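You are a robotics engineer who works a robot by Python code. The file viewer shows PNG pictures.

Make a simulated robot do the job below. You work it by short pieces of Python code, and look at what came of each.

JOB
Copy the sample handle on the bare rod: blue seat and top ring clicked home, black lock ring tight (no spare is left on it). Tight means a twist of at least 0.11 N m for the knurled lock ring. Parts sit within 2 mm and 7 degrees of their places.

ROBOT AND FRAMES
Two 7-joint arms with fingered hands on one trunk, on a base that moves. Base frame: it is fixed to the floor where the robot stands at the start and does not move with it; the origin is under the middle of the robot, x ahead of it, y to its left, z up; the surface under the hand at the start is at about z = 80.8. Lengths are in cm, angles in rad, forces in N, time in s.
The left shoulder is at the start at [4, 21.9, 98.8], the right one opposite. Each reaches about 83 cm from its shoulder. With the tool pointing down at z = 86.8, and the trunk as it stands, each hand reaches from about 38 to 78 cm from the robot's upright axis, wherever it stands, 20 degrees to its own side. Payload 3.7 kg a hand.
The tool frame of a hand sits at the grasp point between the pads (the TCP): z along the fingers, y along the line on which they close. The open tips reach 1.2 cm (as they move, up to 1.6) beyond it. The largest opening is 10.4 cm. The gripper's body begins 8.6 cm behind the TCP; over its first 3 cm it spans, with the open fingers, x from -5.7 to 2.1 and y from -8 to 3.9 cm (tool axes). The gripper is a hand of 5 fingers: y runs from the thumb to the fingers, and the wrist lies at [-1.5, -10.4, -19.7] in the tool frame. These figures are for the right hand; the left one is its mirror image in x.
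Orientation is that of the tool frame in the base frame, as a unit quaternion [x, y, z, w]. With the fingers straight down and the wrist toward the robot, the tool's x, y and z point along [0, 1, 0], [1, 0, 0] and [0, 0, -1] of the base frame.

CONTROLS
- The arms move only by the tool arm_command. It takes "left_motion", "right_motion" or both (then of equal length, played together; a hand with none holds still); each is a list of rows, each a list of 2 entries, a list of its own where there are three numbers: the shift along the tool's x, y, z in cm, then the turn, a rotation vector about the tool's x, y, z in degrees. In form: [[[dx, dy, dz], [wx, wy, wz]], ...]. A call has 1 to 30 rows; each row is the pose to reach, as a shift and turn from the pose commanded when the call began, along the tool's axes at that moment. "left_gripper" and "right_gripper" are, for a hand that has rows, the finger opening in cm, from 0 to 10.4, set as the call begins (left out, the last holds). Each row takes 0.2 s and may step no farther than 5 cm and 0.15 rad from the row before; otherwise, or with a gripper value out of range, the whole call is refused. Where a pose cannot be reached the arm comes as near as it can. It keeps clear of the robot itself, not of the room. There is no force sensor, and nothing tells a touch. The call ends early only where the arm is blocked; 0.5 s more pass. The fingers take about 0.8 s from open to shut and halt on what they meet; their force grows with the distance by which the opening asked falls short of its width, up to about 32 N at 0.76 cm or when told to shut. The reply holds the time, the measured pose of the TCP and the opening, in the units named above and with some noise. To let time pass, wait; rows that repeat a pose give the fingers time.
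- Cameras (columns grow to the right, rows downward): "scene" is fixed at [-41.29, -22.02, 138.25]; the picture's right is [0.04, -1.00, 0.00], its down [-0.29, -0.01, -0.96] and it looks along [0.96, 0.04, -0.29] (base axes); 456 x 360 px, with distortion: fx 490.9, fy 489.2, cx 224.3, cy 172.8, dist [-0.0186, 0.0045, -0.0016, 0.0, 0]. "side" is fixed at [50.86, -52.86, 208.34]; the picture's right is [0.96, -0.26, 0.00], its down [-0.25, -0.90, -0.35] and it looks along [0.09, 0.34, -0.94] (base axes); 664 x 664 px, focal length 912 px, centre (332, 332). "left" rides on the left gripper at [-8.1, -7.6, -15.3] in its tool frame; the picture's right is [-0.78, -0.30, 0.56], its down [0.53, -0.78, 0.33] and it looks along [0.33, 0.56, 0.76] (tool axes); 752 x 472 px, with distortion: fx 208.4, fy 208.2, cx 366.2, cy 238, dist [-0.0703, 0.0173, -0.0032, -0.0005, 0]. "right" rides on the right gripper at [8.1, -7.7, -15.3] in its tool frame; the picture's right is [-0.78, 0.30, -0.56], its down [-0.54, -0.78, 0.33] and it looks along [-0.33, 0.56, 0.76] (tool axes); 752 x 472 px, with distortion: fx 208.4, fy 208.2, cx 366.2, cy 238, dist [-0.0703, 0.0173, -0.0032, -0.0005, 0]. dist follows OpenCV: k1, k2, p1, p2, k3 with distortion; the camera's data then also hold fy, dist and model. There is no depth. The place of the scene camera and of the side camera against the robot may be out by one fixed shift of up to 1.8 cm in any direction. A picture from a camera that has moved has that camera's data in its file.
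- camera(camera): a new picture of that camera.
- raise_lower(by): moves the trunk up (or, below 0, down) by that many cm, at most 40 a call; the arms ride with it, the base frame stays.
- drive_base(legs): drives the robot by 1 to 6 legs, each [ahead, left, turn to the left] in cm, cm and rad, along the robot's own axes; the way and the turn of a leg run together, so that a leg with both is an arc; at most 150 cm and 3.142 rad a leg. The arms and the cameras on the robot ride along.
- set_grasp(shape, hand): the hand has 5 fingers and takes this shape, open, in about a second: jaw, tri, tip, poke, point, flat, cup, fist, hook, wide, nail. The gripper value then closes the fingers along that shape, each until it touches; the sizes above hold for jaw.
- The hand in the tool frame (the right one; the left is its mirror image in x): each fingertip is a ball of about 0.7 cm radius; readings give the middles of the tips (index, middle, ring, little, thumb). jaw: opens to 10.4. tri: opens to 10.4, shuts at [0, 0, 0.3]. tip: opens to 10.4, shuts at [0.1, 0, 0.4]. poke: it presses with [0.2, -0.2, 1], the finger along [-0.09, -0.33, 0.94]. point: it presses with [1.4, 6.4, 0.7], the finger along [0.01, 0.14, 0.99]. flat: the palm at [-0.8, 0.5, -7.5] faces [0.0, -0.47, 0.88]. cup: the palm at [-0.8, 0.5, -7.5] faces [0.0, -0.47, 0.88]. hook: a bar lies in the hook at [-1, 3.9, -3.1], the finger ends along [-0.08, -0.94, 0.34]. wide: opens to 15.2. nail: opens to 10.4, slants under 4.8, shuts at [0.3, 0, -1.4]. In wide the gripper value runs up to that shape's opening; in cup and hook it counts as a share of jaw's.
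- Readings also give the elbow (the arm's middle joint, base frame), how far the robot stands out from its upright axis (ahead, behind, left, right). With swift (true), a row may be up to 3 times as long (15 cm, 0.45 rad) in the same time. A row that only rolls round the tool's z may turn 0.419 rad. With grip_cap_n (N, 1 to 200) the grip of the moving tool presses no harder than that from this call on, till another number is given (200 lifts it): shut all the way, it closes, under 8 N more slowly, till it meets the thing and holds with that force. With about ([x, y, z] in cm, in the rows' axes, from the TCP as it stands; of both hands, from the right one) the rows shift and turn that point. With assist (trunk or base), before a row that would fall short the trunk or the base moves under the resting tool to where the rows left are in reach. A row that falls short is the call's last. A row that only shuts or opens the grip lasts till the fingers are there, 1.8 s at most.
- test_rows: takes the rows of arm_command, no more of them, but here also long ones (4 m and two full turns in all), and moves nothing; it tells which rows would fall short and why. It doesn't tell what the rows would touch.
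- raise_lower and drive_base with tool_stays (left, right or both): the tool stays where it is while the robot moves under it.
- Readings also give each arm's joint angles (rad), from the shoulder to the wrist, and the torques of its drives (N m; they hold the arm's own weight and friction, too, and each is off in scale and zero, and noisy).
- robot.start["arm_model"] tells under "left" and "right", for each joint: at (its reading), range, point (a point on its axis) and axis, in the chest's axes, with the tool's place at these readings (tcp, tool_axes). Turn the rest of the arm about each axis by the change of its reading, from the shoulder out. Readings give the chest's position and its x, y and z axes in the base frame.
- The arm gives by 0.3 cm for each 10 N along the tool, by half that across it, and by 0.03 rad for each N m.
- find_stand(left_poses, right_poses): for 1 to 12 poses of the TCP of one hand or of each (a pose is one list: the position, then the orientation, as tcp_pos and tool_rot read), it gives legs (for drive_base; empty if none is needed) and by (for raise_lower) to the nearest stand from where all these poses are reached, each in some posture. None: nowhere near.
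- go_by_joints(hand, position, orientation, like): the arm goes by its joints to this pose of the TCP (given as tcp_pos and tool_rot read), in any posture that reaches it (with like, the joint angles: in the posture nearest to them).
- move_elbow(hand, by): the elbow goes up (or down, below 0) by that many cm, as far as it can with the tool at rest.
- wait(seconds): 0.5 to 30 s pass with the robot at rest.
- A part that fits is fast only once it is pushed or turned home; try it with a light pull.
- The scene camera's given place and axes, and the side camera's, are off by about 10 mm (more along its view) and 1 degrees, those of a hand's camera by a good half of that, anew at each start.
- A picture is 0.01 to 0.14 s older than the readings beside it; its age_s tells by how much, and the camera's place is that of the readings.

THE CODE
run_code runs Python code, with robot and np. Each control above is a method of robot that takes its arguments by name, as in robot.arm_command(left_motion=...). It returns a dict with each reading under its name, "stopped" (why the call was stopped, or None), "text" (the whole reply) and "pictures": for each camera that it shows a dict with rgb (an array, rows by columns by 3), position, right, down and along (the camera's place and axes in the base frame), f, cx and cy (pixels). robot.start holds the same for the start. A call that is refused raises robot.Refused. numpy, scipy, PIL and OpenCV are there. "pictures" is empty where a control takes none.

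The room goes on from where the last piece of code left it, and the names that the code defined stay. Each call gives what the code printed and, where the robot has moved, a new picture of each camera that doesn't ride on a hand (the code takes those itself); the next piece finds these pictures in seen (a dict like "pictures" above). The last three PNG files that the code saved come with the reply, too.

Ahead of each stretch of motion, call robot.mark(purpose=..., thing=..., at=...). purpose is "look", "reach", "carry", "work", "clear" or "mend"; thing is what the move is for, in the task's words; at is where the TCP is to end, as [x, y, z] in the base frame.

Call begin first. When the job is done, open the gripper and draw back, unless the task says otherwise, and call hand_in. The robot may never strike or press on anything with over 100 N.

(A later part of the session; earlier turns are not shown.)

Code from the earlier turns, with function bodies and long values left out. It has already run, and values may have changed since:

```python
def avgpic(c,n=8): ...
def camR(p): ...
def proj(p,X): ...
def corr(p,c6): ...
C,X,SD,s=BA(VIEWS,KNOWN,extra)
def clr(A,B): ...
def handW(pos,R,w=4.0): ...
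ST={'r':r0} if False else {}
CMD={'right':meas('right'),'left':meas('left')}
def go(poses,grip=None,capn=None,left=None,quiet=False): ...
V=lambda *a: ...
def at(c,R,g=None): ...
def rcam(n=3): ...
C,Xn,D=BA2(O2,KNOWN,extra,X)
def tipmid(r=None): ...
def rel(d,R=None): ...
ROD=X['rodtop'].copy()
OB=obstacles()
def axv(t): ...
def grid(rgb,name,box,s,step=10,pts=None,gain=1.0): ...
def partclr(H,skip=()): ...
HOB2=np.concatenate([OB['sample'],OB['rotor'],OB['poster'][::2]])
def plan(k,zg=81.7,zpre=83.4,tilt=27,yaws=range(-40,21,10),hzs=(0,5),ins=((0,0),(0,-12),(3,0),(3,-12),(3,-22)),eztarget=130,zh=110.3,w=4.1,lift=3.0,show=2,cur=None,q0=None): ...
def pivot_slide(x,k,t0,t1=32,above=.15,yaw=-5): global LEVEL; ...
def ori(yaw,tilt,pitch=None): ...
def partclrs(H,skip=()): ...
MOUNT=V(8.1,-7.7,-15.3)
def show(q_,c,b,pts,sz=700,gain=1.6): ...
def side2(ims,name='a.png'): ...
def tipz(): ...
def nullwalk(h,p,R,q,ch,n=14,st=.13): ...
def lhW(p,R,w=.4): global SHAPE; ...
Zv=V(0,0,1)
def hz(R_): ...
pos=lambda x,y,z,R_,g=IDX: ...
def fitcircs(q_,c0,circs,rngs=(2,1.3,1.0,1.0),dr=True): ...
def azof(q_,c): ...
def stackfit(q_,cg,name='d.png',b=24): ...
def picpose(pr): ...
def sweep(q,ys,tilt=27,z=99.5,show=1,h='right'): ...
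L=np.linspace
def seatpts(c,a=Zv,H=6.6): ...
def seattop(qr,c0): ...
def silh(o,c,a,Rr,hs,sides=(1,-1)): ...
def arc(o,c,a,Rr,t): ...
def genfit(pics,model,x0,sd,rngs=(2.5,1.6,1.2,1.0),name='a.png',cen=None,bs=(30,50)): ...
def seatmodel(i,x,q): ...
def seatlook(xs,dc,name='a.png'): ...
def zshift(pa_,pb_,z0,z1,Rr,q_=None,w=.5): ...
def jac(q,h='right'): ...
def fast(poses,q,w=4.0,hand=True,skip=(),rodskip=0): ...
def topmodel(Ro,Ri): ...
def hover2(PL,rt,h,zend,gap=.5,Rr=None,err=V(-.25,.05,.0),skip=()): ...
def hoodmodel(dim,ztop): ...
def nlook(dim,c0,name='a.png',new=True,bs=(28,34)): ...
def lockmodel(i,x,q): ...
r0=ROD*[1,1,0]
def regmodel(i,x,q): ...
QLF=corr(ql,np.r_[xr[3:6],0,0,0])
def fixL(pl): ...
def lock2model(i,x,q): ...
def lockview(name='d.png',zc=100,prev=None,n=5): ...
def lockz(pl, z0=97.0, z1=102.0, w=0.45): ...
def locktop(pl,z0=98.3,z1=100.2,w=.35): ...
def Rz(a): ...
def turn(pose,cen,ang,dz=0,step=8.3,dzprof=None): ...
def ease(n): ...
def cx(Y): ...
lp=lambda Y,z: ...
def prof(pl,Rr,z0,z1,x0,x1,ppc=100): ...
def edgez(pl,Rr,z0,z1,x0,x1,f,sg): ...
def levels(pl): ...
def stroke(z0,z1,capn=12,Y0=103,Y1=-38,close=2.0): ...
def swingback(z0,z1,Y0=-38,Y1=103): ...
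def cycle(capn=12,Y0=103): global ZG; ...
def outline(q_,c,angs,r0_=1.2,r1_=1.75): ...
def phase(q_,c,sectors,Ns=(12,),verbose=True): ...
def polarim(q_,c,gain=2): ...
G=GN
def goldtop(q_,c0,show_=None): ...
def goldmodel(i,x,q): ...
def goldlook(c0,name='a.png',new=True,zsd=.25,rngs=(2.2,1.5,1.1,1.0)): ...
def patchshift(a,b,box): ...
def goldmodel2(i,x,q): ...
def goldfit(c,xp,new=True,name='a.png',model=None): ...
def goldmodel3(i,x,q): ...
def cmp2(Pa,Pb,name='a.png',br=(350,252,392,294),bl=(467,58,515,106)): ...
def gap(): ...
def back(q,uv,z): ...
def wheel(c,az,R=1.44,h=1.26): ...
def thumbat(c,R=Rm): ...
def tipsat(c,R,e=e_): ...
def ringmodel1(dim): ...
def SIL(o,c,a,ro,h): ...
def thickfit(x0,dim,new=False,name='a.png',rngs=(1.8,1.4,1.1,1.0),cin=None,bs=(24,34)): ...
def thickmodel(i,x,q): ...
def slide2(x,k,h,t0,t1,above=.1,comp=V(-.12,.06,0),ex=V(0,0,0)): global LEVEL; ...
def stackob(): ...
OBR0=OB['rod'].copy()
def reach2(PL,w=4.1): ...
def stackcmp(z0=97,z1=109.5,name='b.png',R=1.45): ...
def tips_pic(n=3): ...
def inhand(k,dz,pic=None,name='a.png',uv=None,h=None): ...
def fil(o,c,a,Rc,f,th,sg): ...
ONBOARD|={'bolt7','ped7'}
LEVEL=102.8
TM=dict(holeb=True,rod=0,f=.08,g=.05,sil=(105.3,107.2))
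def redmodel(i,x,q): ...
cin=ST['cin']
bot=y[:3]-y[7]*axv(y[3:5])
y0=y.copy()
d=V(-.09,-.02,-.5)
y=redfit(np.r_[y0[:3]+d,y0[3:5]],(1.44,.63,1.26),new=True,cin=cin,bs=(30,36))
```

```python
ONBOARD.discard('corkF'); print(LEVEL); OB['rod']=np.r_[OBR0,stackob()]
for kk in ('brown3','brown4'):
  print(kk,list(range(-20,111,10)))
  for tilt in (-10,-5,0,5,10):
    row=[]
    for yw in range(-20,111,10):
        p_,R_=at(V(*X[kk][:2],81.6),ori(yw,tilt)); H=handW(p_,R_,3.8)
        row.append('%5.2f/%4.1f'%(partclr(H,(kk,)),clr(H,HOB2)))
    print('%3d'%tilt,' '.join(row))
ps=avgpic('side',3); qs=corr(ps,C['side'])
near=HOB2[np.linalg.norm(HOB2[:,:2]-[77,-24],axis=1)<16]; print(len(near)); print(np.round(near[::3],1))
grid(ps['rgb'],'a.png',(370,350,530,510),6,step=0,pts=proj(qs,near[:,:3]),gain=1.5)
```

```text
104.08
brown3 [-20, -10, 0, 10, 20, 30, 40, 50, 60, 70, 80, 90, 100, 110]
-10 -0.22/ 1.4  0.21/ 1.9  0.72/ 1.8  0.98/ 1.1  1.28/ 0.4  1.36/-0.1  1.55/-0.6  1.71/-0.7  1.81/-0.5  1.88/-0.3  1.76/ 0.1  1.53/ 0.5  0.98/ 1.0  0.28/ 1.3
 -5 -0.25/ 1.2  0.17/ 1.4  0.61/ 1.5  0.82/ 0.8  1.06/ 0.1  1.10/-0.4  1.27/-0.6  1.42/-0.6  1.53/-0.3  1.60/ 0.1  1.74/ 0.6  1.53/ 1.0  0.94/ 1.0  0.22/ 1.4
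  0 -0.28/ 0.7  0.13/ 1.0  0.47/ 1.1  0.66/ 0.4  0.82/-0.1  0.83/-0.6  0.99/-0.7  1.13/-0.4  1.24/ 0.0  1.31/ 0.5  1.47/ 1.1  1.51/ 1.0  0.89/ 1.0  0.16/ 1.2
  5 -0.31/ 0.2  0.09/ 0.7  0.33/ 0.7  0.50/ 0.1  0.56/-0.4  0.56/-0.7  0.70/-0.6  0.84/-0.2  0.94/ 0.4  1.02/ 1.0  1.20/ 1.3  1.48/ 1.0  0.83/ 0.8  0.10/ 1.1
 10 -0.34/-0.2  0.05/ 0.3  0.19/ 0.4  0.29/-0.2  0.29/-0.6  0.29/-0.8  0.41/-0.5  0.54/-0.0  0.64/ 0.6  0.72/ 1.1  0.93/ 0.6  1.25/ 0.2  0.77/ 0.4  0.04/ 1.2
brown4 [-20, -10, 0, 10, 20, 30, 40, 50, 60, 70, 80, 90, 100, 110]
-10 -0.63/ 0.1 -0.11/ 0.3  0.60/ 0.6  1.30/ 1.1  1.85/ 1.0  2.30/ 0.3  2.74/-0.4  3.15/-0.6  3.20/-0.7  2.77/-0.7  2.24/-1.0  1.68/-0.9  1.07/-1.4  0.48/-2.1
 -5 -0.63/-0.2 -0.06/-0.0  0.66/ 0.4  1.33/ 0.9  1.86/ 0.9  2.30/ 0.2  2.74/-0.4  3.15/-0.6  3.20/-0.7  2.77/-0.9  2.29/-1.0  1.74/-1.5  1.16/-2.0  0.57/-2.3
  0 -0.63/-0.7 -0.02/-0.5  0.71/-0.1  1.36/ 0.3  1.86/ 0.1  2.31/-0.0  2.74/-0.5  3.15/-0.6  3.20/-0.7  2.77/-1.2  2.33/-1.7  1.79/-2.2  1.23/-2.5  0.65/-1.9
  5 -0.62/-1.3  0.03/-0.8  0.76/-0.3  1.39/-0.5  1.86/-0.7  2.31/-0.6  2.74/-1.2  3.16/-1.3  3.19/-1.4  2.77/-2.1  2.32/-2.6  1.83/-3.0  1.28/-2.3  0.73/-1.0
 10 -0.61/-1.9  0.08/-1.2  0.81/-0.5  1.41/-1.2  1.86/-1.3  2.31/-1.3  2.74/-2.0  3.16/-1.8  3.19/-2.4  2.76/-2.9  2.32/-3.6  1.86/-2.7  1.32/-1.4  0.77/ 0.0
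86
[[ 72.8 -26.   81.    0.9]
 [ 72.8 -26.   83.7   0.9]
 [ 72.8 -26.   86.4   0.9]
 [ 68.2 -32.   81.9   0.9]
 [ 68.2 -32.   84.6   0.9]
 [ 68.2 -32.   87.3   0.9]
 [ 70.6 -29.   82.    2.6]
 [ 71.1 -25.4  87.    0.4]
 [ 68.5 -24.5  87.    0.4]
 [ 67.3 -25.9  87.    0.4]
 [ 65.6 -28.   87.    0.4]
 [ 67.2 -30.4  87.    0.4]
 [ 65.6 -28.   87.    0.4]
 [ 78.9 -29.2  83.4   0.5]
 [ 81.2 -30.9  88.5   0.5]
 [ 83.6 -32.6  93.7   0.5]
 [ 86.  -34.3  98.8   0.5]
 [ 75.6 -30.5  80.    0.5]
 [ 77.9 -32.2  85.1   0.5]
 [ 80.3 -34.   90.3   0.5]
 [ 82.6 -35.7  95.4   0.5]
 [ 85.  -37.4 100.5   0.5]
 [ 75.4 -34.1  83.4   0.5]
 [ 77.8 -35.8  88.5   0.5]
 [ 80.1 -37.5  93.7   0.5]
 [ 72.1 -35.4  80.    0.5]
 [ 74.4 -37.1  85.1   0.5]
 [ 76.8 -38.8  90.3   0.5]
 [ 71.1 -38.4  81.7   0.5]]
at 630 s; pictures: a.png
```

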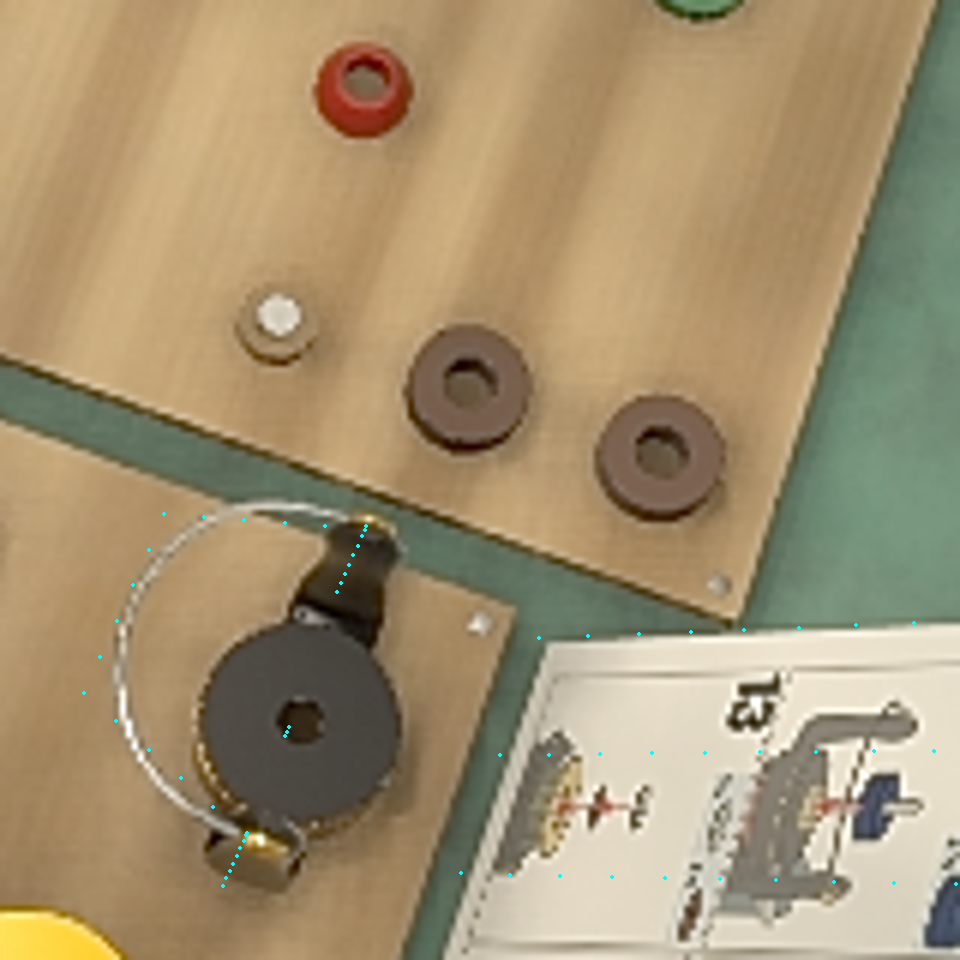

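```python
k='brown3'; PL=plan(k,yr=18,zg=81.55,zpre=82.9,tilt=-4,yaws=(-2,1,4),hzs=(0,4,8),ins=((-3,0),(0,0),(-5,0)),eztarget=130,w=3.8,lift=5,show=5)
print([np.round(p_[0],1).tolist() for p_ in PL['pb']])
for p_,R_ in PL['pb'][-6:]+[at(V(*X[k][:2],81.55),PL['R'])]:
    H=handW(p_,R_,3.8); D=np.linalg.norm(H[:,None,:3]-HOB2[None,:,:3],axis=2)-H[:,3:4]-HOB2[None,:,3]; i,j=np.unravel_index(D.argmin(),D.shape)
    print(round(D.min(),2),np.round(H[i],1),np.round(HOB2[j],1),partclrs(H,(k,)))
```

```text
brown3 cost 46.1 yaw -2 hz 0 side 0 dy 0 {'arm': 7.0, 'rod': 3.3, 'hand': 1.5, 'part': 0.51, 'mg': 0.36, 'q6': 0.92, 'er': 0.0, 'ez': 111.1} {'arm': 7.3, 'rod': 3.8, 'hand': 1.8, 'part': 0.98, 'mg': 0.53, 'q6': 0.93, 'er': 0.0, 'ez': 128.2}
brown3 cost 46.6 yaw -2 hz 4 side 0 dy 0 {'arm': 7.0, 'rod': 3.4, 'hand': 1.5, 'part': 0.51, 'mg': 0.36, 'q6': 0.92, 'er': 0.0, 'ez': 111.1} {'arm': 7.3, 'rod': 3.8, 'hand': 1.8, 'part': 0.98, 'mg': 0.53, 'q6': 0.93, 'er': 0.0, 'ez': 128.3}
brown3 cost 46.8 yaw -2 hz 0 side -3 dy 0 {'arm': 7.0, 'rod': 3.3, 'hand': 1.5, 'part': 0.51, 'mg': 0.36, 'q6': 0.92, 'er': 0.0, 'ez': 111.1} {'arm': 7.3, 'rod': 3.3, 'hand': 1.8, 'part': 0.99, 'mg': 0.52, 'q6': 0.93, 'er': 0.0, 'ez': 127.9}
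brown3 cost 47.5 yaw -2 hz 4 side -3 dy 0 {'arm': 7.0, 'rod': 3.4, 'hand': 1.5, 'part': 0.51, 'mg': 0.36, 'q6': 0.92, 'er': 0.0, 'ez': 111.1} {'arm': 7.3, 'rod': 3.3, 'hand': 1.8, 'part': 0.99, 'mg': 0.52, 'q6': 0.93, 'er': 0.0, 'ez': 127.9}
brown3 cost 47.5 yaw -2 hz 0 side -5 dy 0 {'arm': 7.0, 'rod': 3.3, 'hand': 1.5, 'part': 0.51, 'mg': 0.36, 'q6': 0.92, 'er': 0.0, 'ez': 111.1} {'arm': 7.3, 'rod': 2.7, 'hand': 1.8, 'part': 0.99, 'mg': 0.51, 'q6': 0.93, 'er': 0.0, 'ez': 127.7}
[[57.3, -1.1, 102.5], [58.1, -2.9, 102.5], [60.4, -4.6, 101.7], [62.7, -6.5, 100.1], [64.6, -8.6, 98.1], [66.5, -10.7, 96.1], [68.4, -12.7, 94.1], [70.3, -14.8, 92.1], [72.2, -16.9, 90.1], [74.1, -19.0, 88.1], [76.0, -21.1, 86.1], [77.1, -22.3, 84.2], [77.2, -22.4, 82.4], [77.2, -22.4, 81.5]]
6.76 [ 74.3 -21.2  94.2   0.8] [ 72.8 -26.   87.3   0.9] {}
4.5 [ 74.  -22.9  92.6   0.8] [ 72.8 -26.   87.3   0.9] {}
2.96 [ 75.8 -24.8  90.8   0.8] [ 72.8 -26.   87.3   0.9] {}
2.11 [ 72.9 -22.   86.3   1. ] [ 72.8 -26.   86.4   0.9] {}
1.56 [ 73.2 -21.9  87.8   1.7] [ 72.8 -26.   87.3   0.9] {}
1.54 [ 73.2 -21.9  87.    1.7] [ 72.8 -26.   87.3   0.9] {'brown4': 0.91}
1.42 [ 73.7 -24.5  91.8   2.5] [ 72.8 -26.   87.3   0.9] {'ped7': 1.08, 'brown4': 0.51}
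at 630 s; pictures: none, as the robot has not moved
```

```python
PL=plan(k,yr=18,zg=81.55,zpre=82.8,tilt=-4,yaws=(0,),hzs=(0,),ins=((0,0),),eztarget=130,w=3.8,lift=5,show=1)
print([round(float(clr(handW(p_,R_,3.8),OB['rod'])),1) for p_,R_ in PL['pb'][:5]])
r=reach2(PL,3.8); R1=PL['R']
def ztips():
    tp=tips_pic(); c_=CMD['right'][0]+CMD['right'][1]@G; print('tips',tp,tipmid(),c_); return (tp[2]+tipz()+c_[2]+.03)/3
zt=ztips()
d,rt=inhand(k,82.05-zt,name='c.png')
q_=rcam(); grid(q_['rgb'],'a.png',(280,190,480,390),4,step=0,gain=1.6)
stackcmp()
```

```text
brown3 cost 47.2 yaw 0 hz 0 side 0 dy 0 {'arm': 7.1, 'rod': 3.3, 'hand': 1.4, 'part': 0.54, 'mg': 0.36, 'q6': 0.9, 'er': 0.0, 'ez': 111.0} {'arm': 7.4, 'rod': 3.8, 'hand': 1.7, 'part': 1.04, 'mg': 0.54, 'q6': 0.91, 'er': 0.0, 'ez': 128.3}
[0.9, 2.0, 3.3, 5.7, 6.2]
t 633.8 stop None tcp [ 77.04 -22.44  81.3 ] err [-0.197 -0.017 -0.071] rot [ 0.35 -0.07  0.25] w 3.8 elbow [47.14, -42.6, 111.78] chest z 112.62
   q [1.573, 0.641, -1.946, 1.52, 0.913, -0.908, 1.199] tq [15.73, -0.61, 5.91, 0.47, -0.62, 0.07, 0.07] tips [0.19, 2.61, -1.37] [0.07, -2.75, -1.47]
tips [ 77.024 -22.218  82.615] [ 76.967 -22.22   82.709] [ 77.207 -22.072  82.8  ]
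px [364.8 273. ] side 0.10 along 0.11 world [0.12 0.1 ] tool [ 0.39  0.08 -0.79]
at 634 s; pictures: scene, side, c.png, a.png, b.png
```

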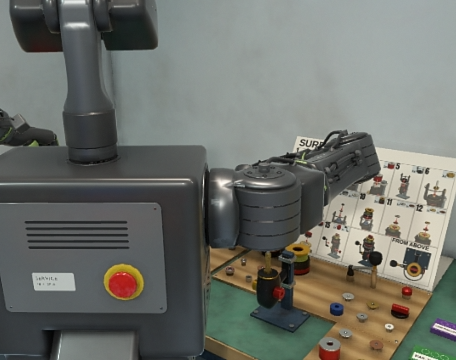

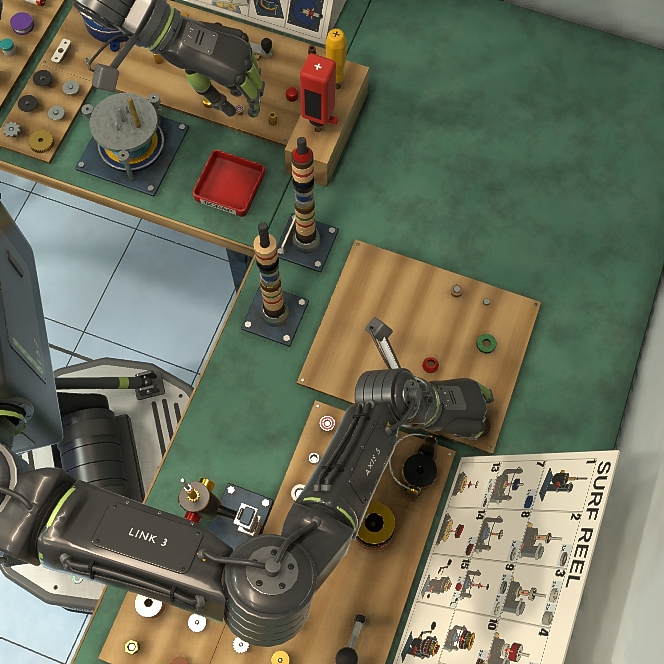

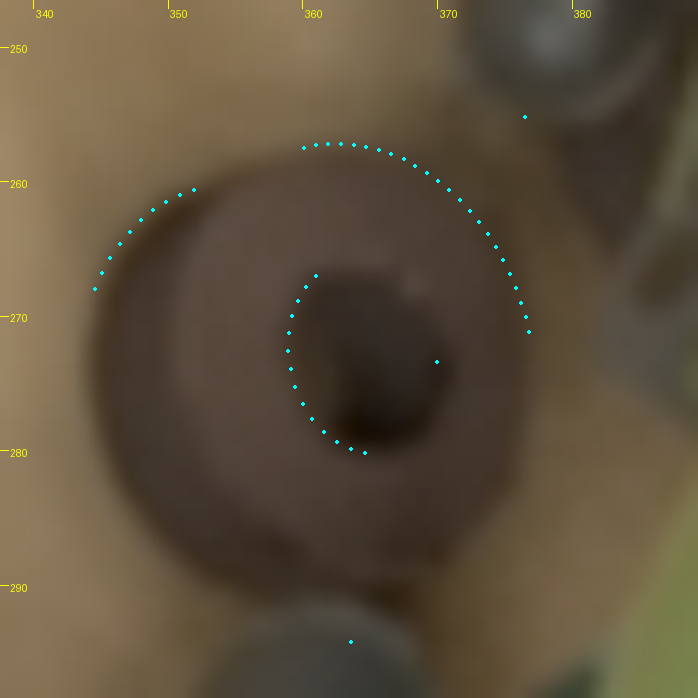

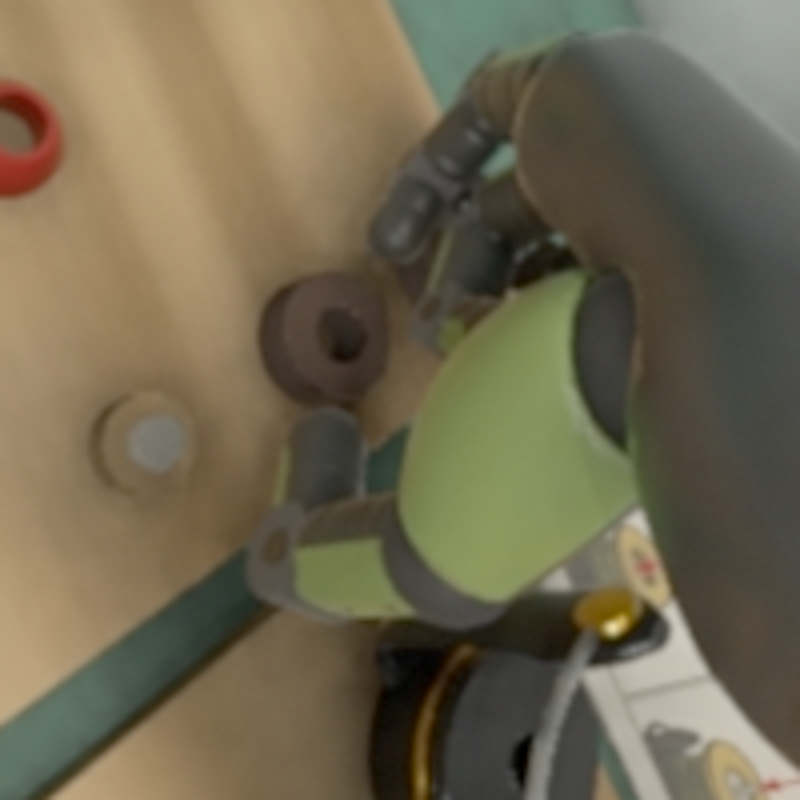

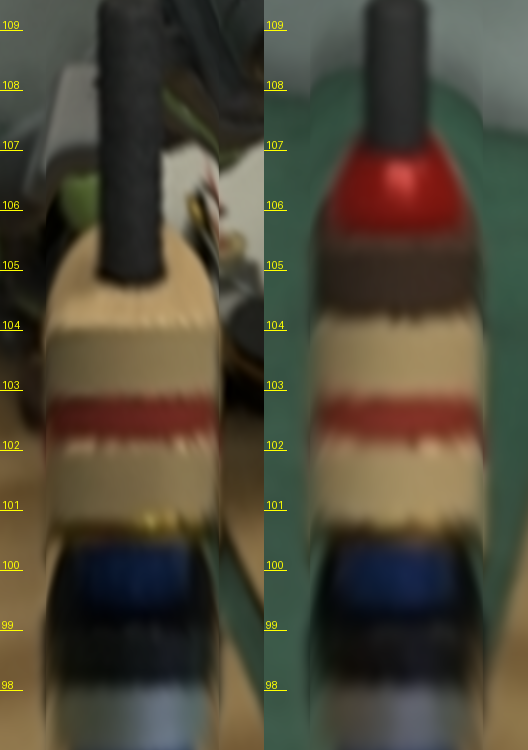

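```python
dz=81.58-zt
r=go([rel([d[0]*.8,d[1]*.8,dz*.55]),rel([d[0],d[1],dz])]); zt=ztips()
d,rt=inhand(k,82.05-zt,name='c.png',uv=(372,271.5))
if abs(d@hz(R1)[0])<.13 and abs(d@hz(R1)[1])<.3 and 81.42<zt<81.72:
    r=go([CMD['right']]*3,grip=1.9,capn=6); print('gap',gap()); pa0=rcam(); d,rt=inhand(k,82.05-zt,name='c.png',uv=(372,271.5))
```

```text
t 634.6 stop None tcp [ 77.14 -22.27  80.15] err [-0.212  0.055 -0.083] rot [ 0.35 -0.07  0.25] w 3.8 elbow [47.38, -42.05, 111.22] chest z 112.62
   q [1.548, 0.628, -1.946, 1.499, 0.894, -0.894, 1.21] tq [15.48, 0.38, 6.07, 0.48, -0.64, 0.06, 0.04] tips [0.19, 2.61, -1.37] [0.07, -2.75, -1.47]
tips [ 77.054 -22.024  81.486] [ 77.067 -22.05   81.559] [ 77.322 -21.975  81.662]
px [373.5 272.5] side -0.01 along -0.00 world [-0.   -0.01] tool [ 0.21 -0.03 -1.92]
t 636.3 stop None tcp [ 77.13 -22.28  80.18] err [-0.222  0.045 -0.053] rot [ 0.35 -0.07  0.25] w 2.24 elbow [47.38, -42.05, 111.22] chest z 112.62
   q [1.548, 0.63, -1.946, 1.499, 0.894, -0.895, 1.21] tq [15.52, -0.67, 5.47, 0.34, -0.46, 0.08, -0.04] tips [0.32, 1.77, -1.4] [0.22, -2.01, -1.47]
gap 3.7819703859231892
px [373.  271.7] side 0.07 along 0.03 world [0.03 0.07] tool [ 0.28  0.   -1.92]
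at 636 s; pictures: scene, side, a.png, c.png
```

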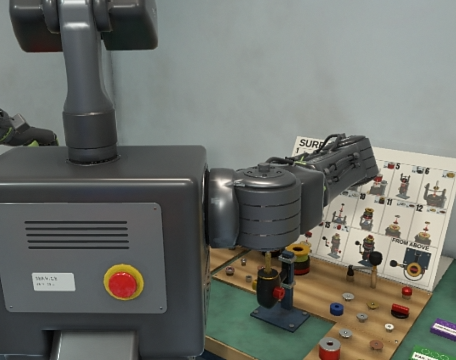

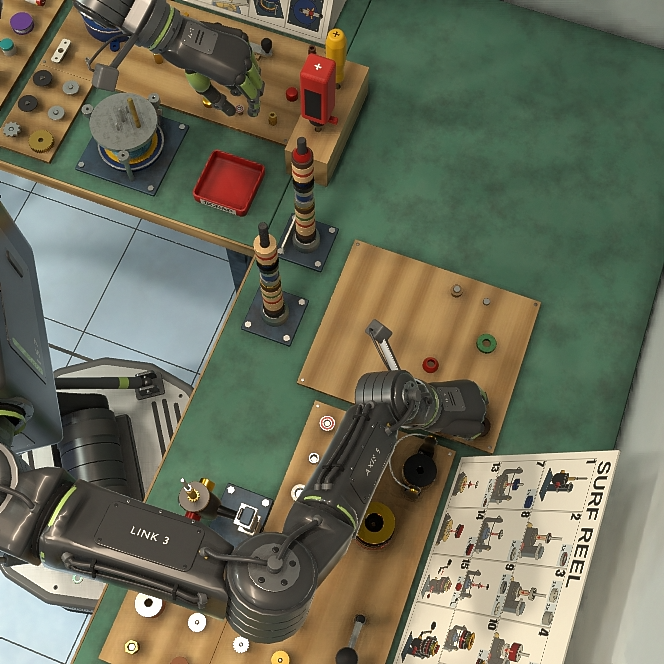

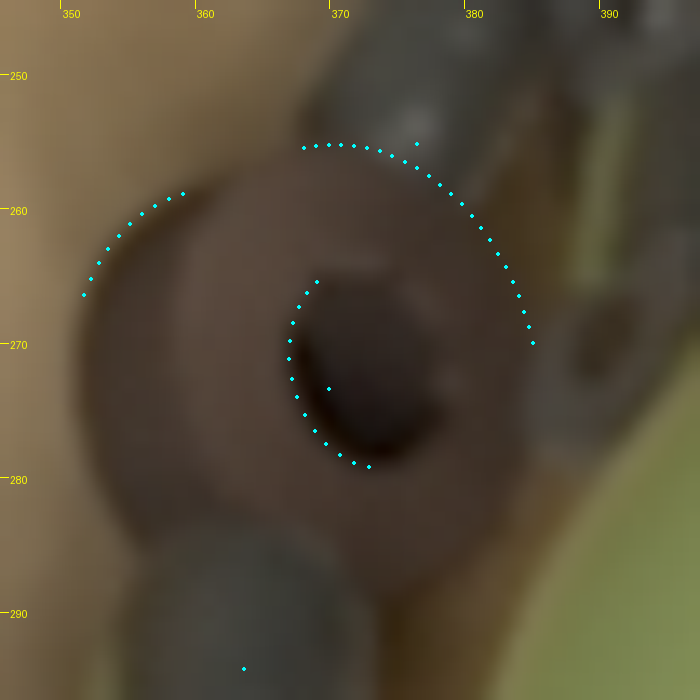

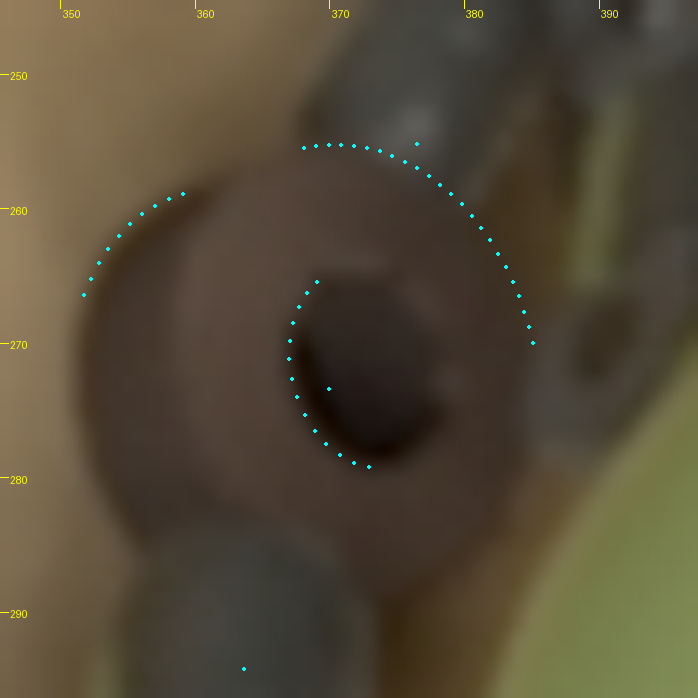

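```python
print(QLF['position']); h=1.25; rt=V(.27,0,-1.92); LEVEL=104.12
Rr=ori(30,-4); print(V(*ROD[:2],109)+Rr@MOUNT)
r=hover2(PL,rt,h,LEVEL+h,gap=.5,Rr=Rr,err=V(-.2,.06,-.1))
print('gap',gap())
ST['pics']=(avgpic('right',4),avgpic('left',4))
pp,Rp=picpose(ST['pics'][0]); c0=pp+Rp@rt; print(c0-ROD)
side2([show(corr(ST['pics'][0],C['right']),c0,32,None,700,1.9),show(fixL(ST['pics'][1]),c0,34,arc(QLF['position'],c0,Zv,1.45,L(-3.1,3.1,30))[0],700,1.7)],'b.png')
```

```text
[ 44.054  16.747 118.301]
[ 45.63    3.893 123.698]
18 {'arm': 7.5, 'rod': 4.2, 'hand': 1.8, 'part': 1.1, 'mg': 0.54, 'q6': 0.91, 'er': 0.0, 'ez': 127.4} over top 2.3
t 640.4 stop None tcp [ 56.97  -0.46 108.98] err [-0.304  0.129  0.138] rot [ 0.22  0.03 -0.16] w 2.16 elbow [47.01, -35.21, 127.02] chest z 112.41
   q [2.086, 0.394, -1.541, 1.984, 1.487, -1.342, 1.124] tq [11.68, -0.19, 5.11, -2.35, -0.73, 0.22, 0.01] tips [0.32, 1.77, -1.4] [0.22, -2.01, -1.47]
gap 3.7819703859231892
[-0.041  0.04   1.704]
at 640 s; pictures: scene, side, a.png, b.png
```

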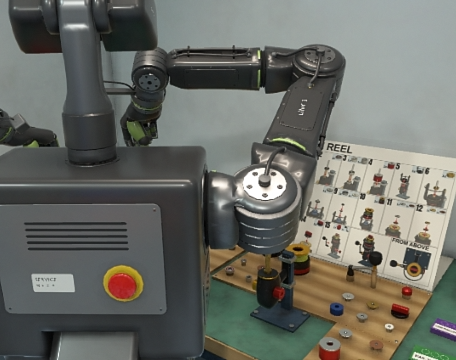

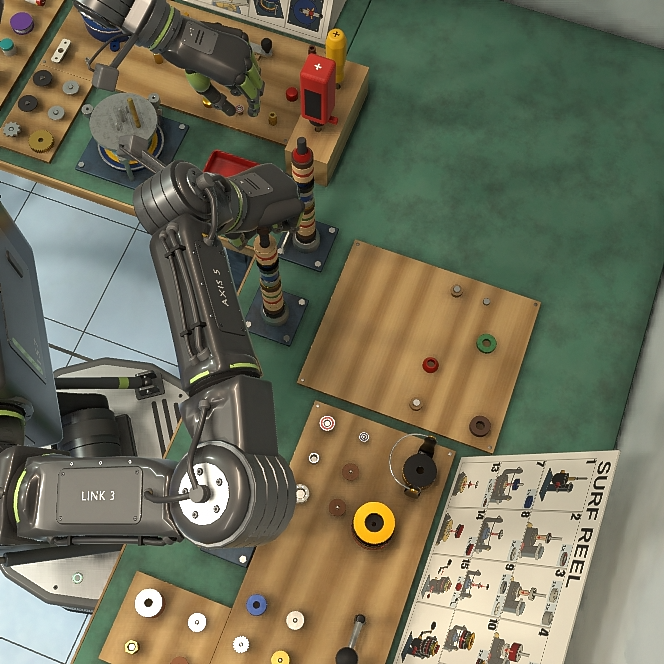

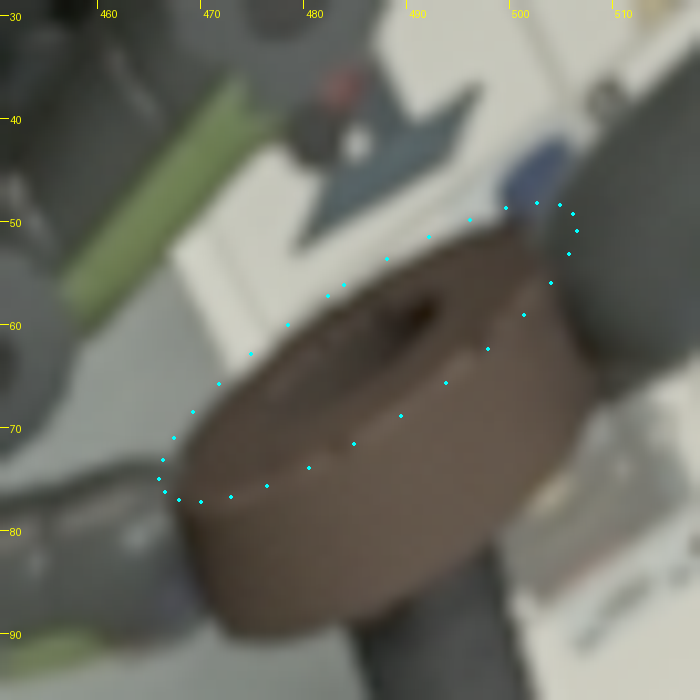

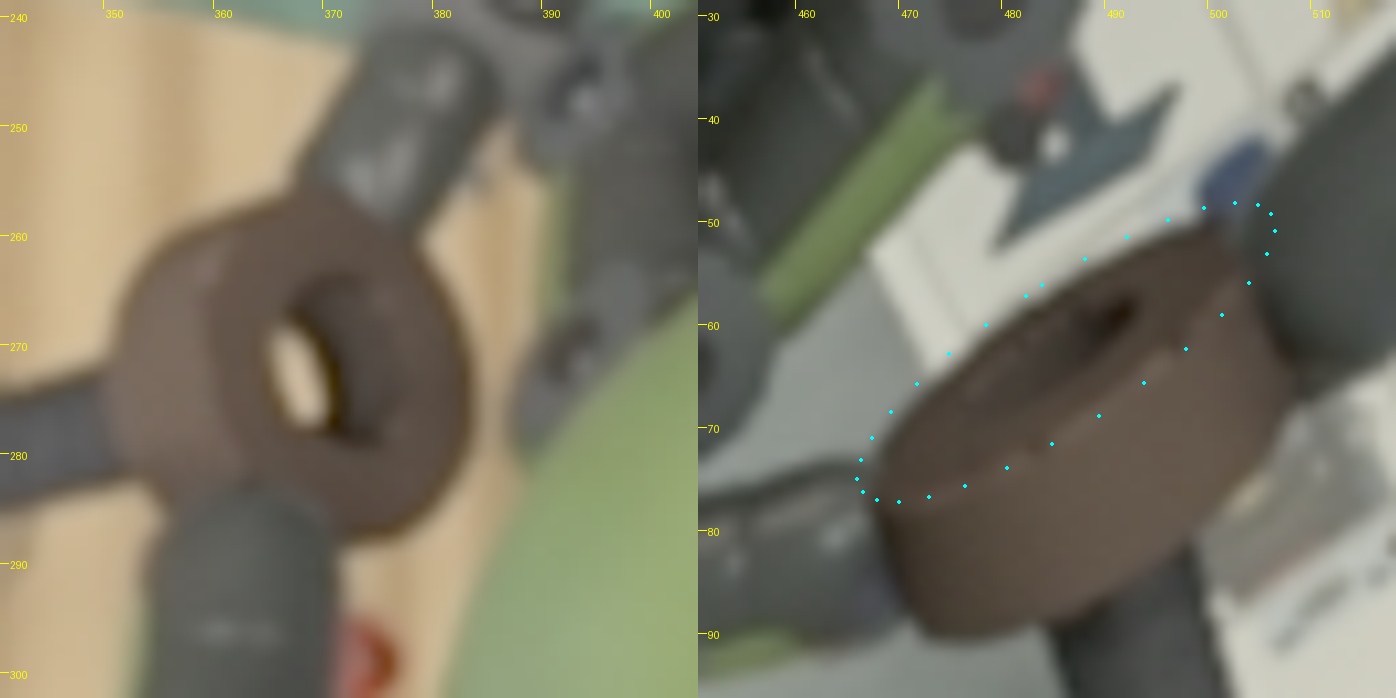

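```python
TM.update(holeb=True,rod=0,f=.06,g=.04,sil=(105.3,107.2),far=2.8,nf=16,hb=.6)
q_=corr(ST['pics'][0],C['right']); cin=camR(q_)@(back(q_,V(371,271.3),c0[2])-np.array(q_['position']))
for z in (108.9,108,107,106,105): print(z,proj(q_,V(*ROD[:2],z)))
for d in ((0,0,-.1),(.05,-.05,-.15),(-.05,.05,-.1)):
    y=redfit(np.r_[c0+V(*d),0,0],(1.43,.63,1.25),cin=cin,rngs=(2.4,1.8,1.3,1.0),bs=(34,36))
```

```text
108.9 [[361.567 275.319]]
108 [[355.805 276.901]]
107 [[349.857 278.528]]
106 [[344.338 280.032]]
105 [[339.206 281.427]]
bottom off [ 0.102 -0.084] gap 0.39 tilt [1.6 0.7] dims [1.4  0.65 1.24 0.53] cam [ 0.08 -0.01  0.  ] sd [0.022 0.018 0.015] cost 43 [98. 74.]
bottom off [ 0.105 -0.088] gap 0.39 tilt [1.6 0.7] dims [1.4  0.65 1.24 0.53] cam [ 0.06 -0.04 -0.04] sd [0.022 0.018 0.014] cost 43 [98. 74.]
bottom off [ 0.097 -0.08 ] gap 0.39 tilt [1.6 0.6] dims [1.4  0.65 1.24 0.53] cam [0.13 0.01 0.02] sd [0.022 0.019 0.015] cost 44 [98. 74.]
at 640 s; pictures: a.png
```

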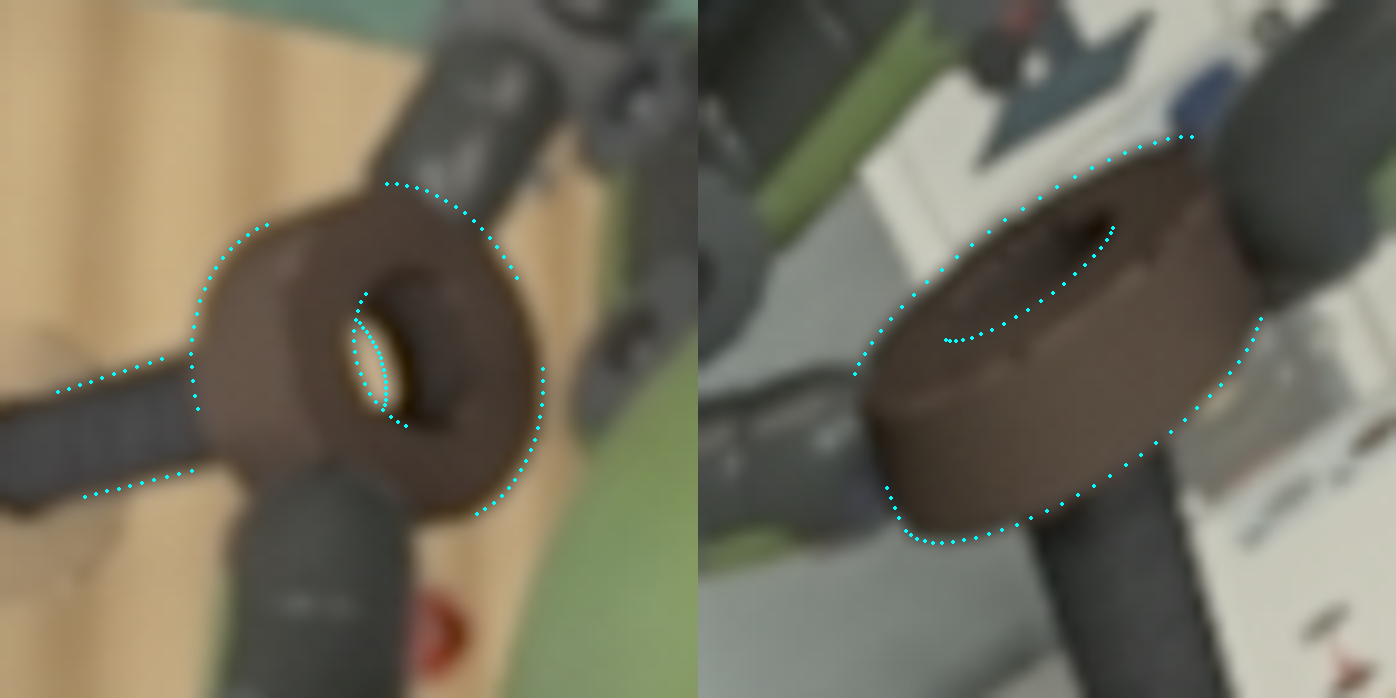

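```python
cin=ST['cin']; y0=y.copy(); d=V(-.125,.10,-.28)
r=go([rel(d*[.85,.85,.5]),rel(d)],quiet=True)
TM.update(rod=0,sil=(105.2,106.9))
y=redfit(np.r_[y0[:3]+d,y0[3:5]],(1.42,.64,1.25),new=True,cin=cin,bs=(30,34),name=None)
y=redfit(y,(1.42,.64,1.25),cin=cin,bs=(26,36))
```

```text
bottom off [-0.084  0.04 ] gap 0.13 tilt [1.9 0.2] dims [1.4  0.65 1.25 0.53] cam [-0.03  0.   -0.03] sd [0.023 0.02  0.015] cost 44 [98. 70.]
bottom off [-0.087  0.042] gap 0.13 tilt [1.9 0.1] dims [1.4  0.65 1.25 0.53] cam [-0.01 -0.   -0.01] sd [0.023 0.02  0.015] cost 44 [98. 70.]
at 641 s; pictures: scene, side, a.png
```

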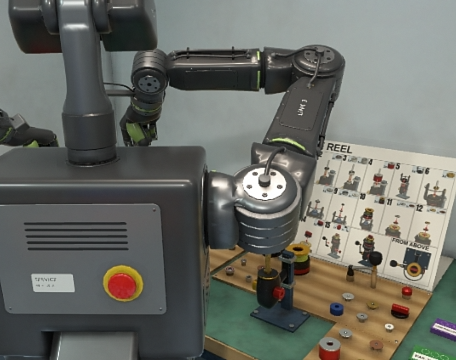

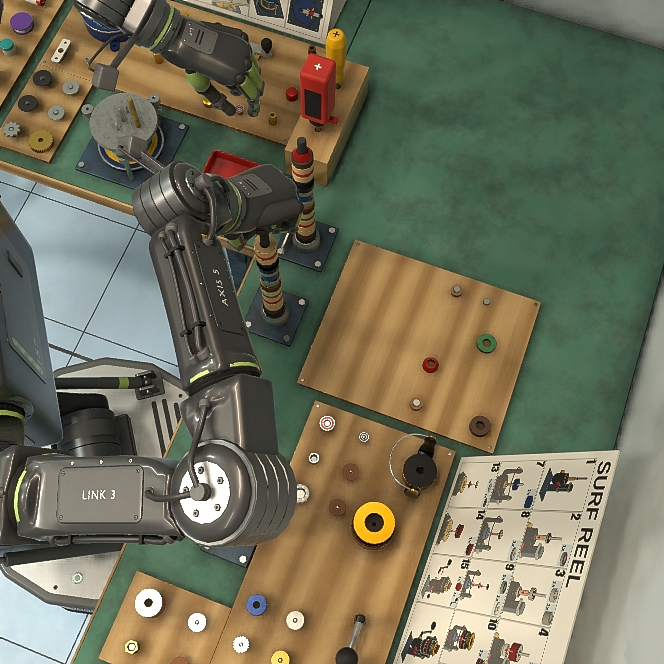

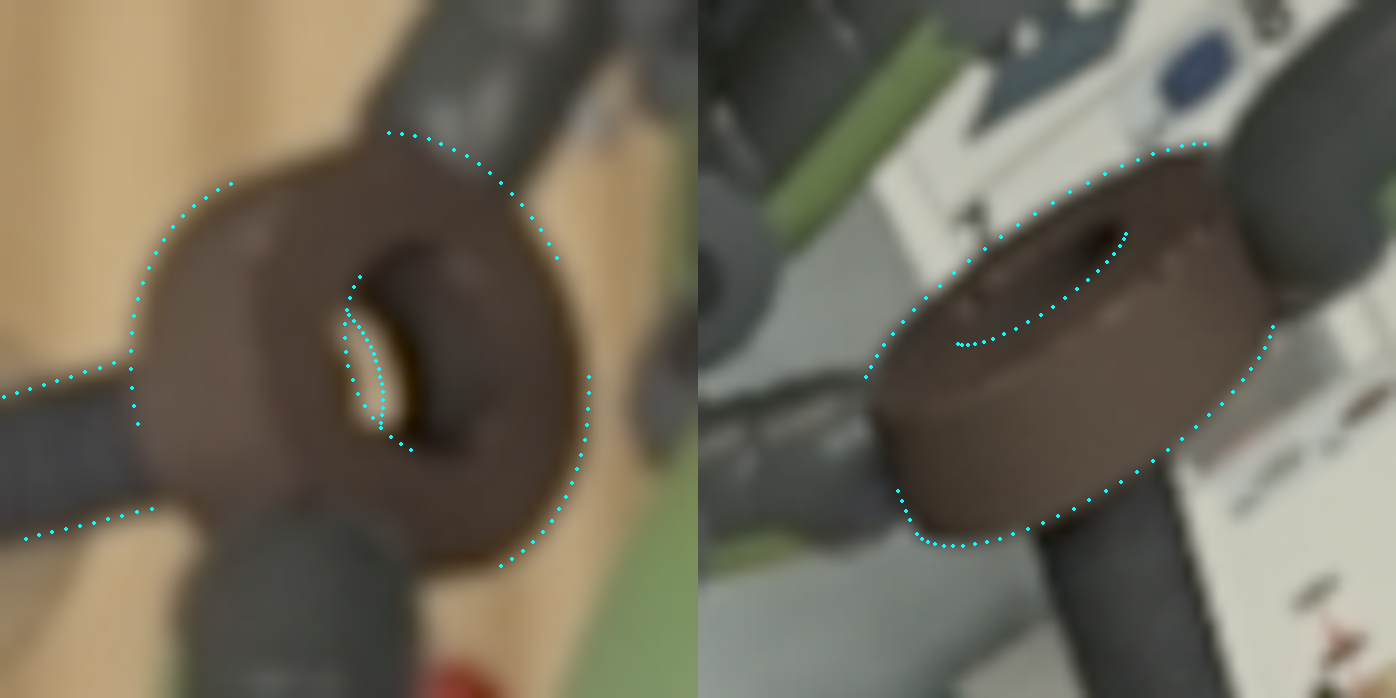

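```python
for g_ in (.1,.16):
    TM.update(g=g_,rod=0)
    y1=redfit(y,(1.42,.64,1.25),cin=cin,bs=(26,36),rngs=(2.2,1.6,1.2,1.0))
q_=corr(ST['pics'][0],C['right']); q2=corr(q_,np.r_[camR(q_)@(y1[:3]-(np.array(q_['position'])+camR(q_).T@ST['cin'])),0,0,0])
pts=arc(q2['position'],ROD,Zv,.54,L(-3.1,3.1,50))[0]
grid(q_['rgb'],'b.png',(356,260,382,286),27,step=5,gain=2.0,pts=proj(q2,pts))
```

```text
bottom off [-0.094  0.049] gap 0.13 tilt [ 2.  -0.1] dims [1.4  0.64 1.25 0.53] cam [-0.02 -0.   -0.02] sd [0.023 0.02  0.015] cost 43 [98. 68.]
bottom off [-0.096  0.052] gap 0.13 tilt [ 2.2 -0.1] dims [1.4  0.64 1.25 0.53] cam [-0.03 -0.   -0.04] sd [0.023 0.02  0.016] cost 45 [98. 70.]
at 641 s; pictures: a.png, b.png
```

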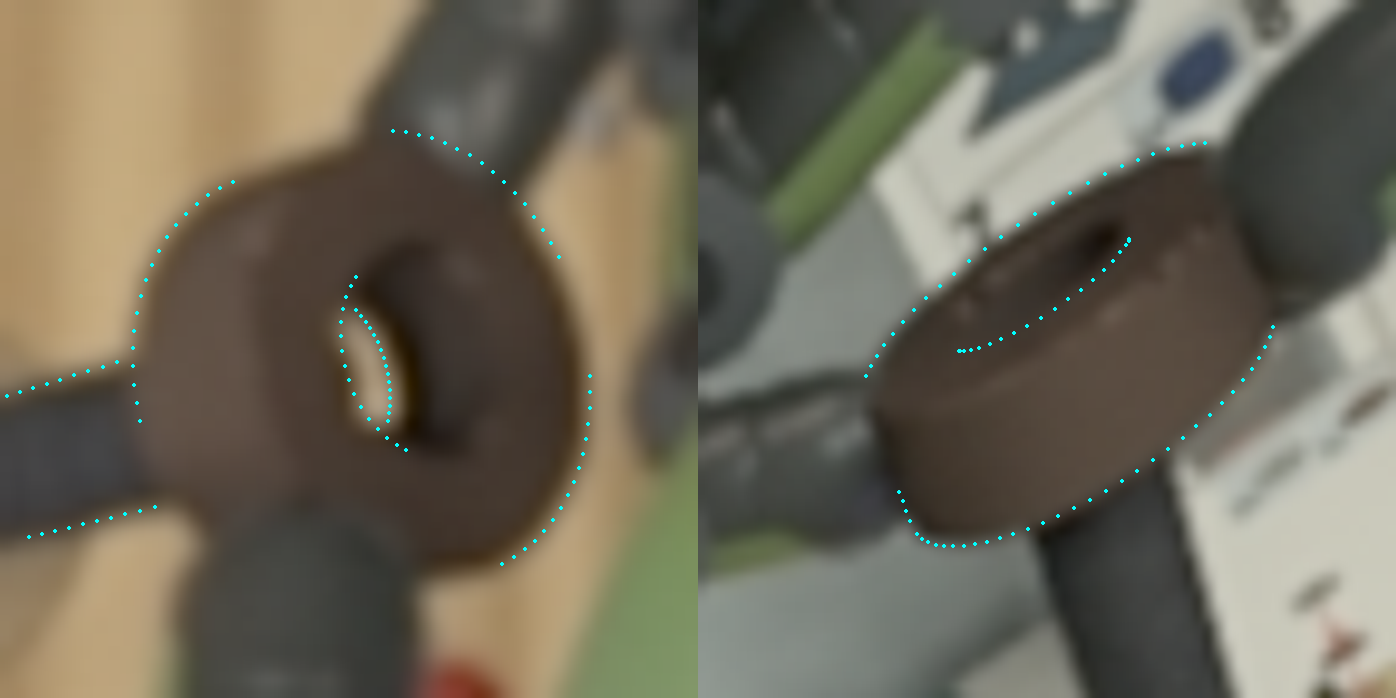

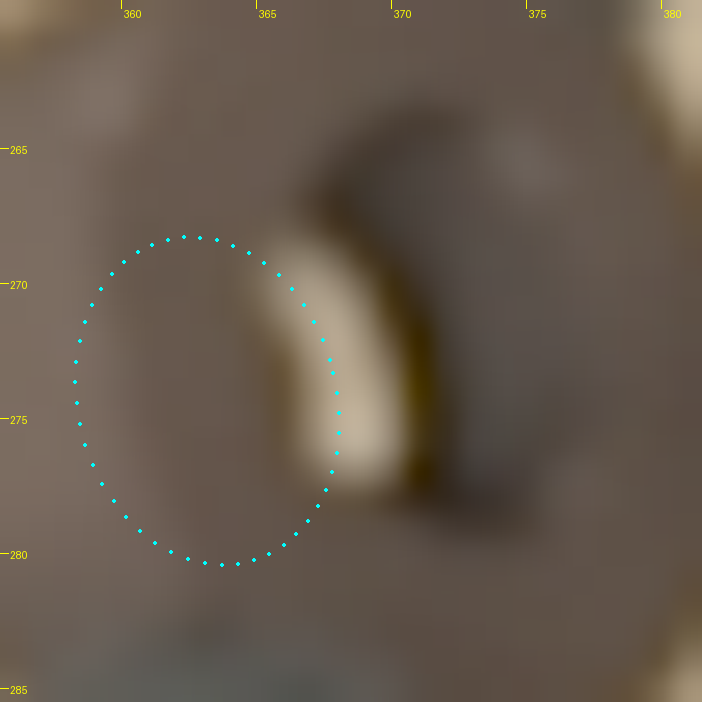

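```python
y0=y1.copy(); d=V(.035,-.025,-.6)
r=go([rel(d*[1,1,.1]),rel(d*[1,1,.35]),rel(d*[1,1,.65]),rel(d)],quiet=True)
TM.update(holeb=False,rod=0,g=.1,sil=(105.0,106.4))
y=redfit(np.r_[y0[:3]+d,y0[3:5]],(1.42,.64,1.25),new=True,cin=cin,bs=(30,36)); print(gap())
```

```text
bottom off [ 0.033 -0.037] gap -0.60 tilt [2.5 1.1] dims [1.41 0.63 1.26 0.53] cam [-0.02  0.02  0.07] sd [0.023 0.02  0.016] cost 27 [83. 69.]
3.923722722109706
at 642 s; pictures: scene, side, a.png
```

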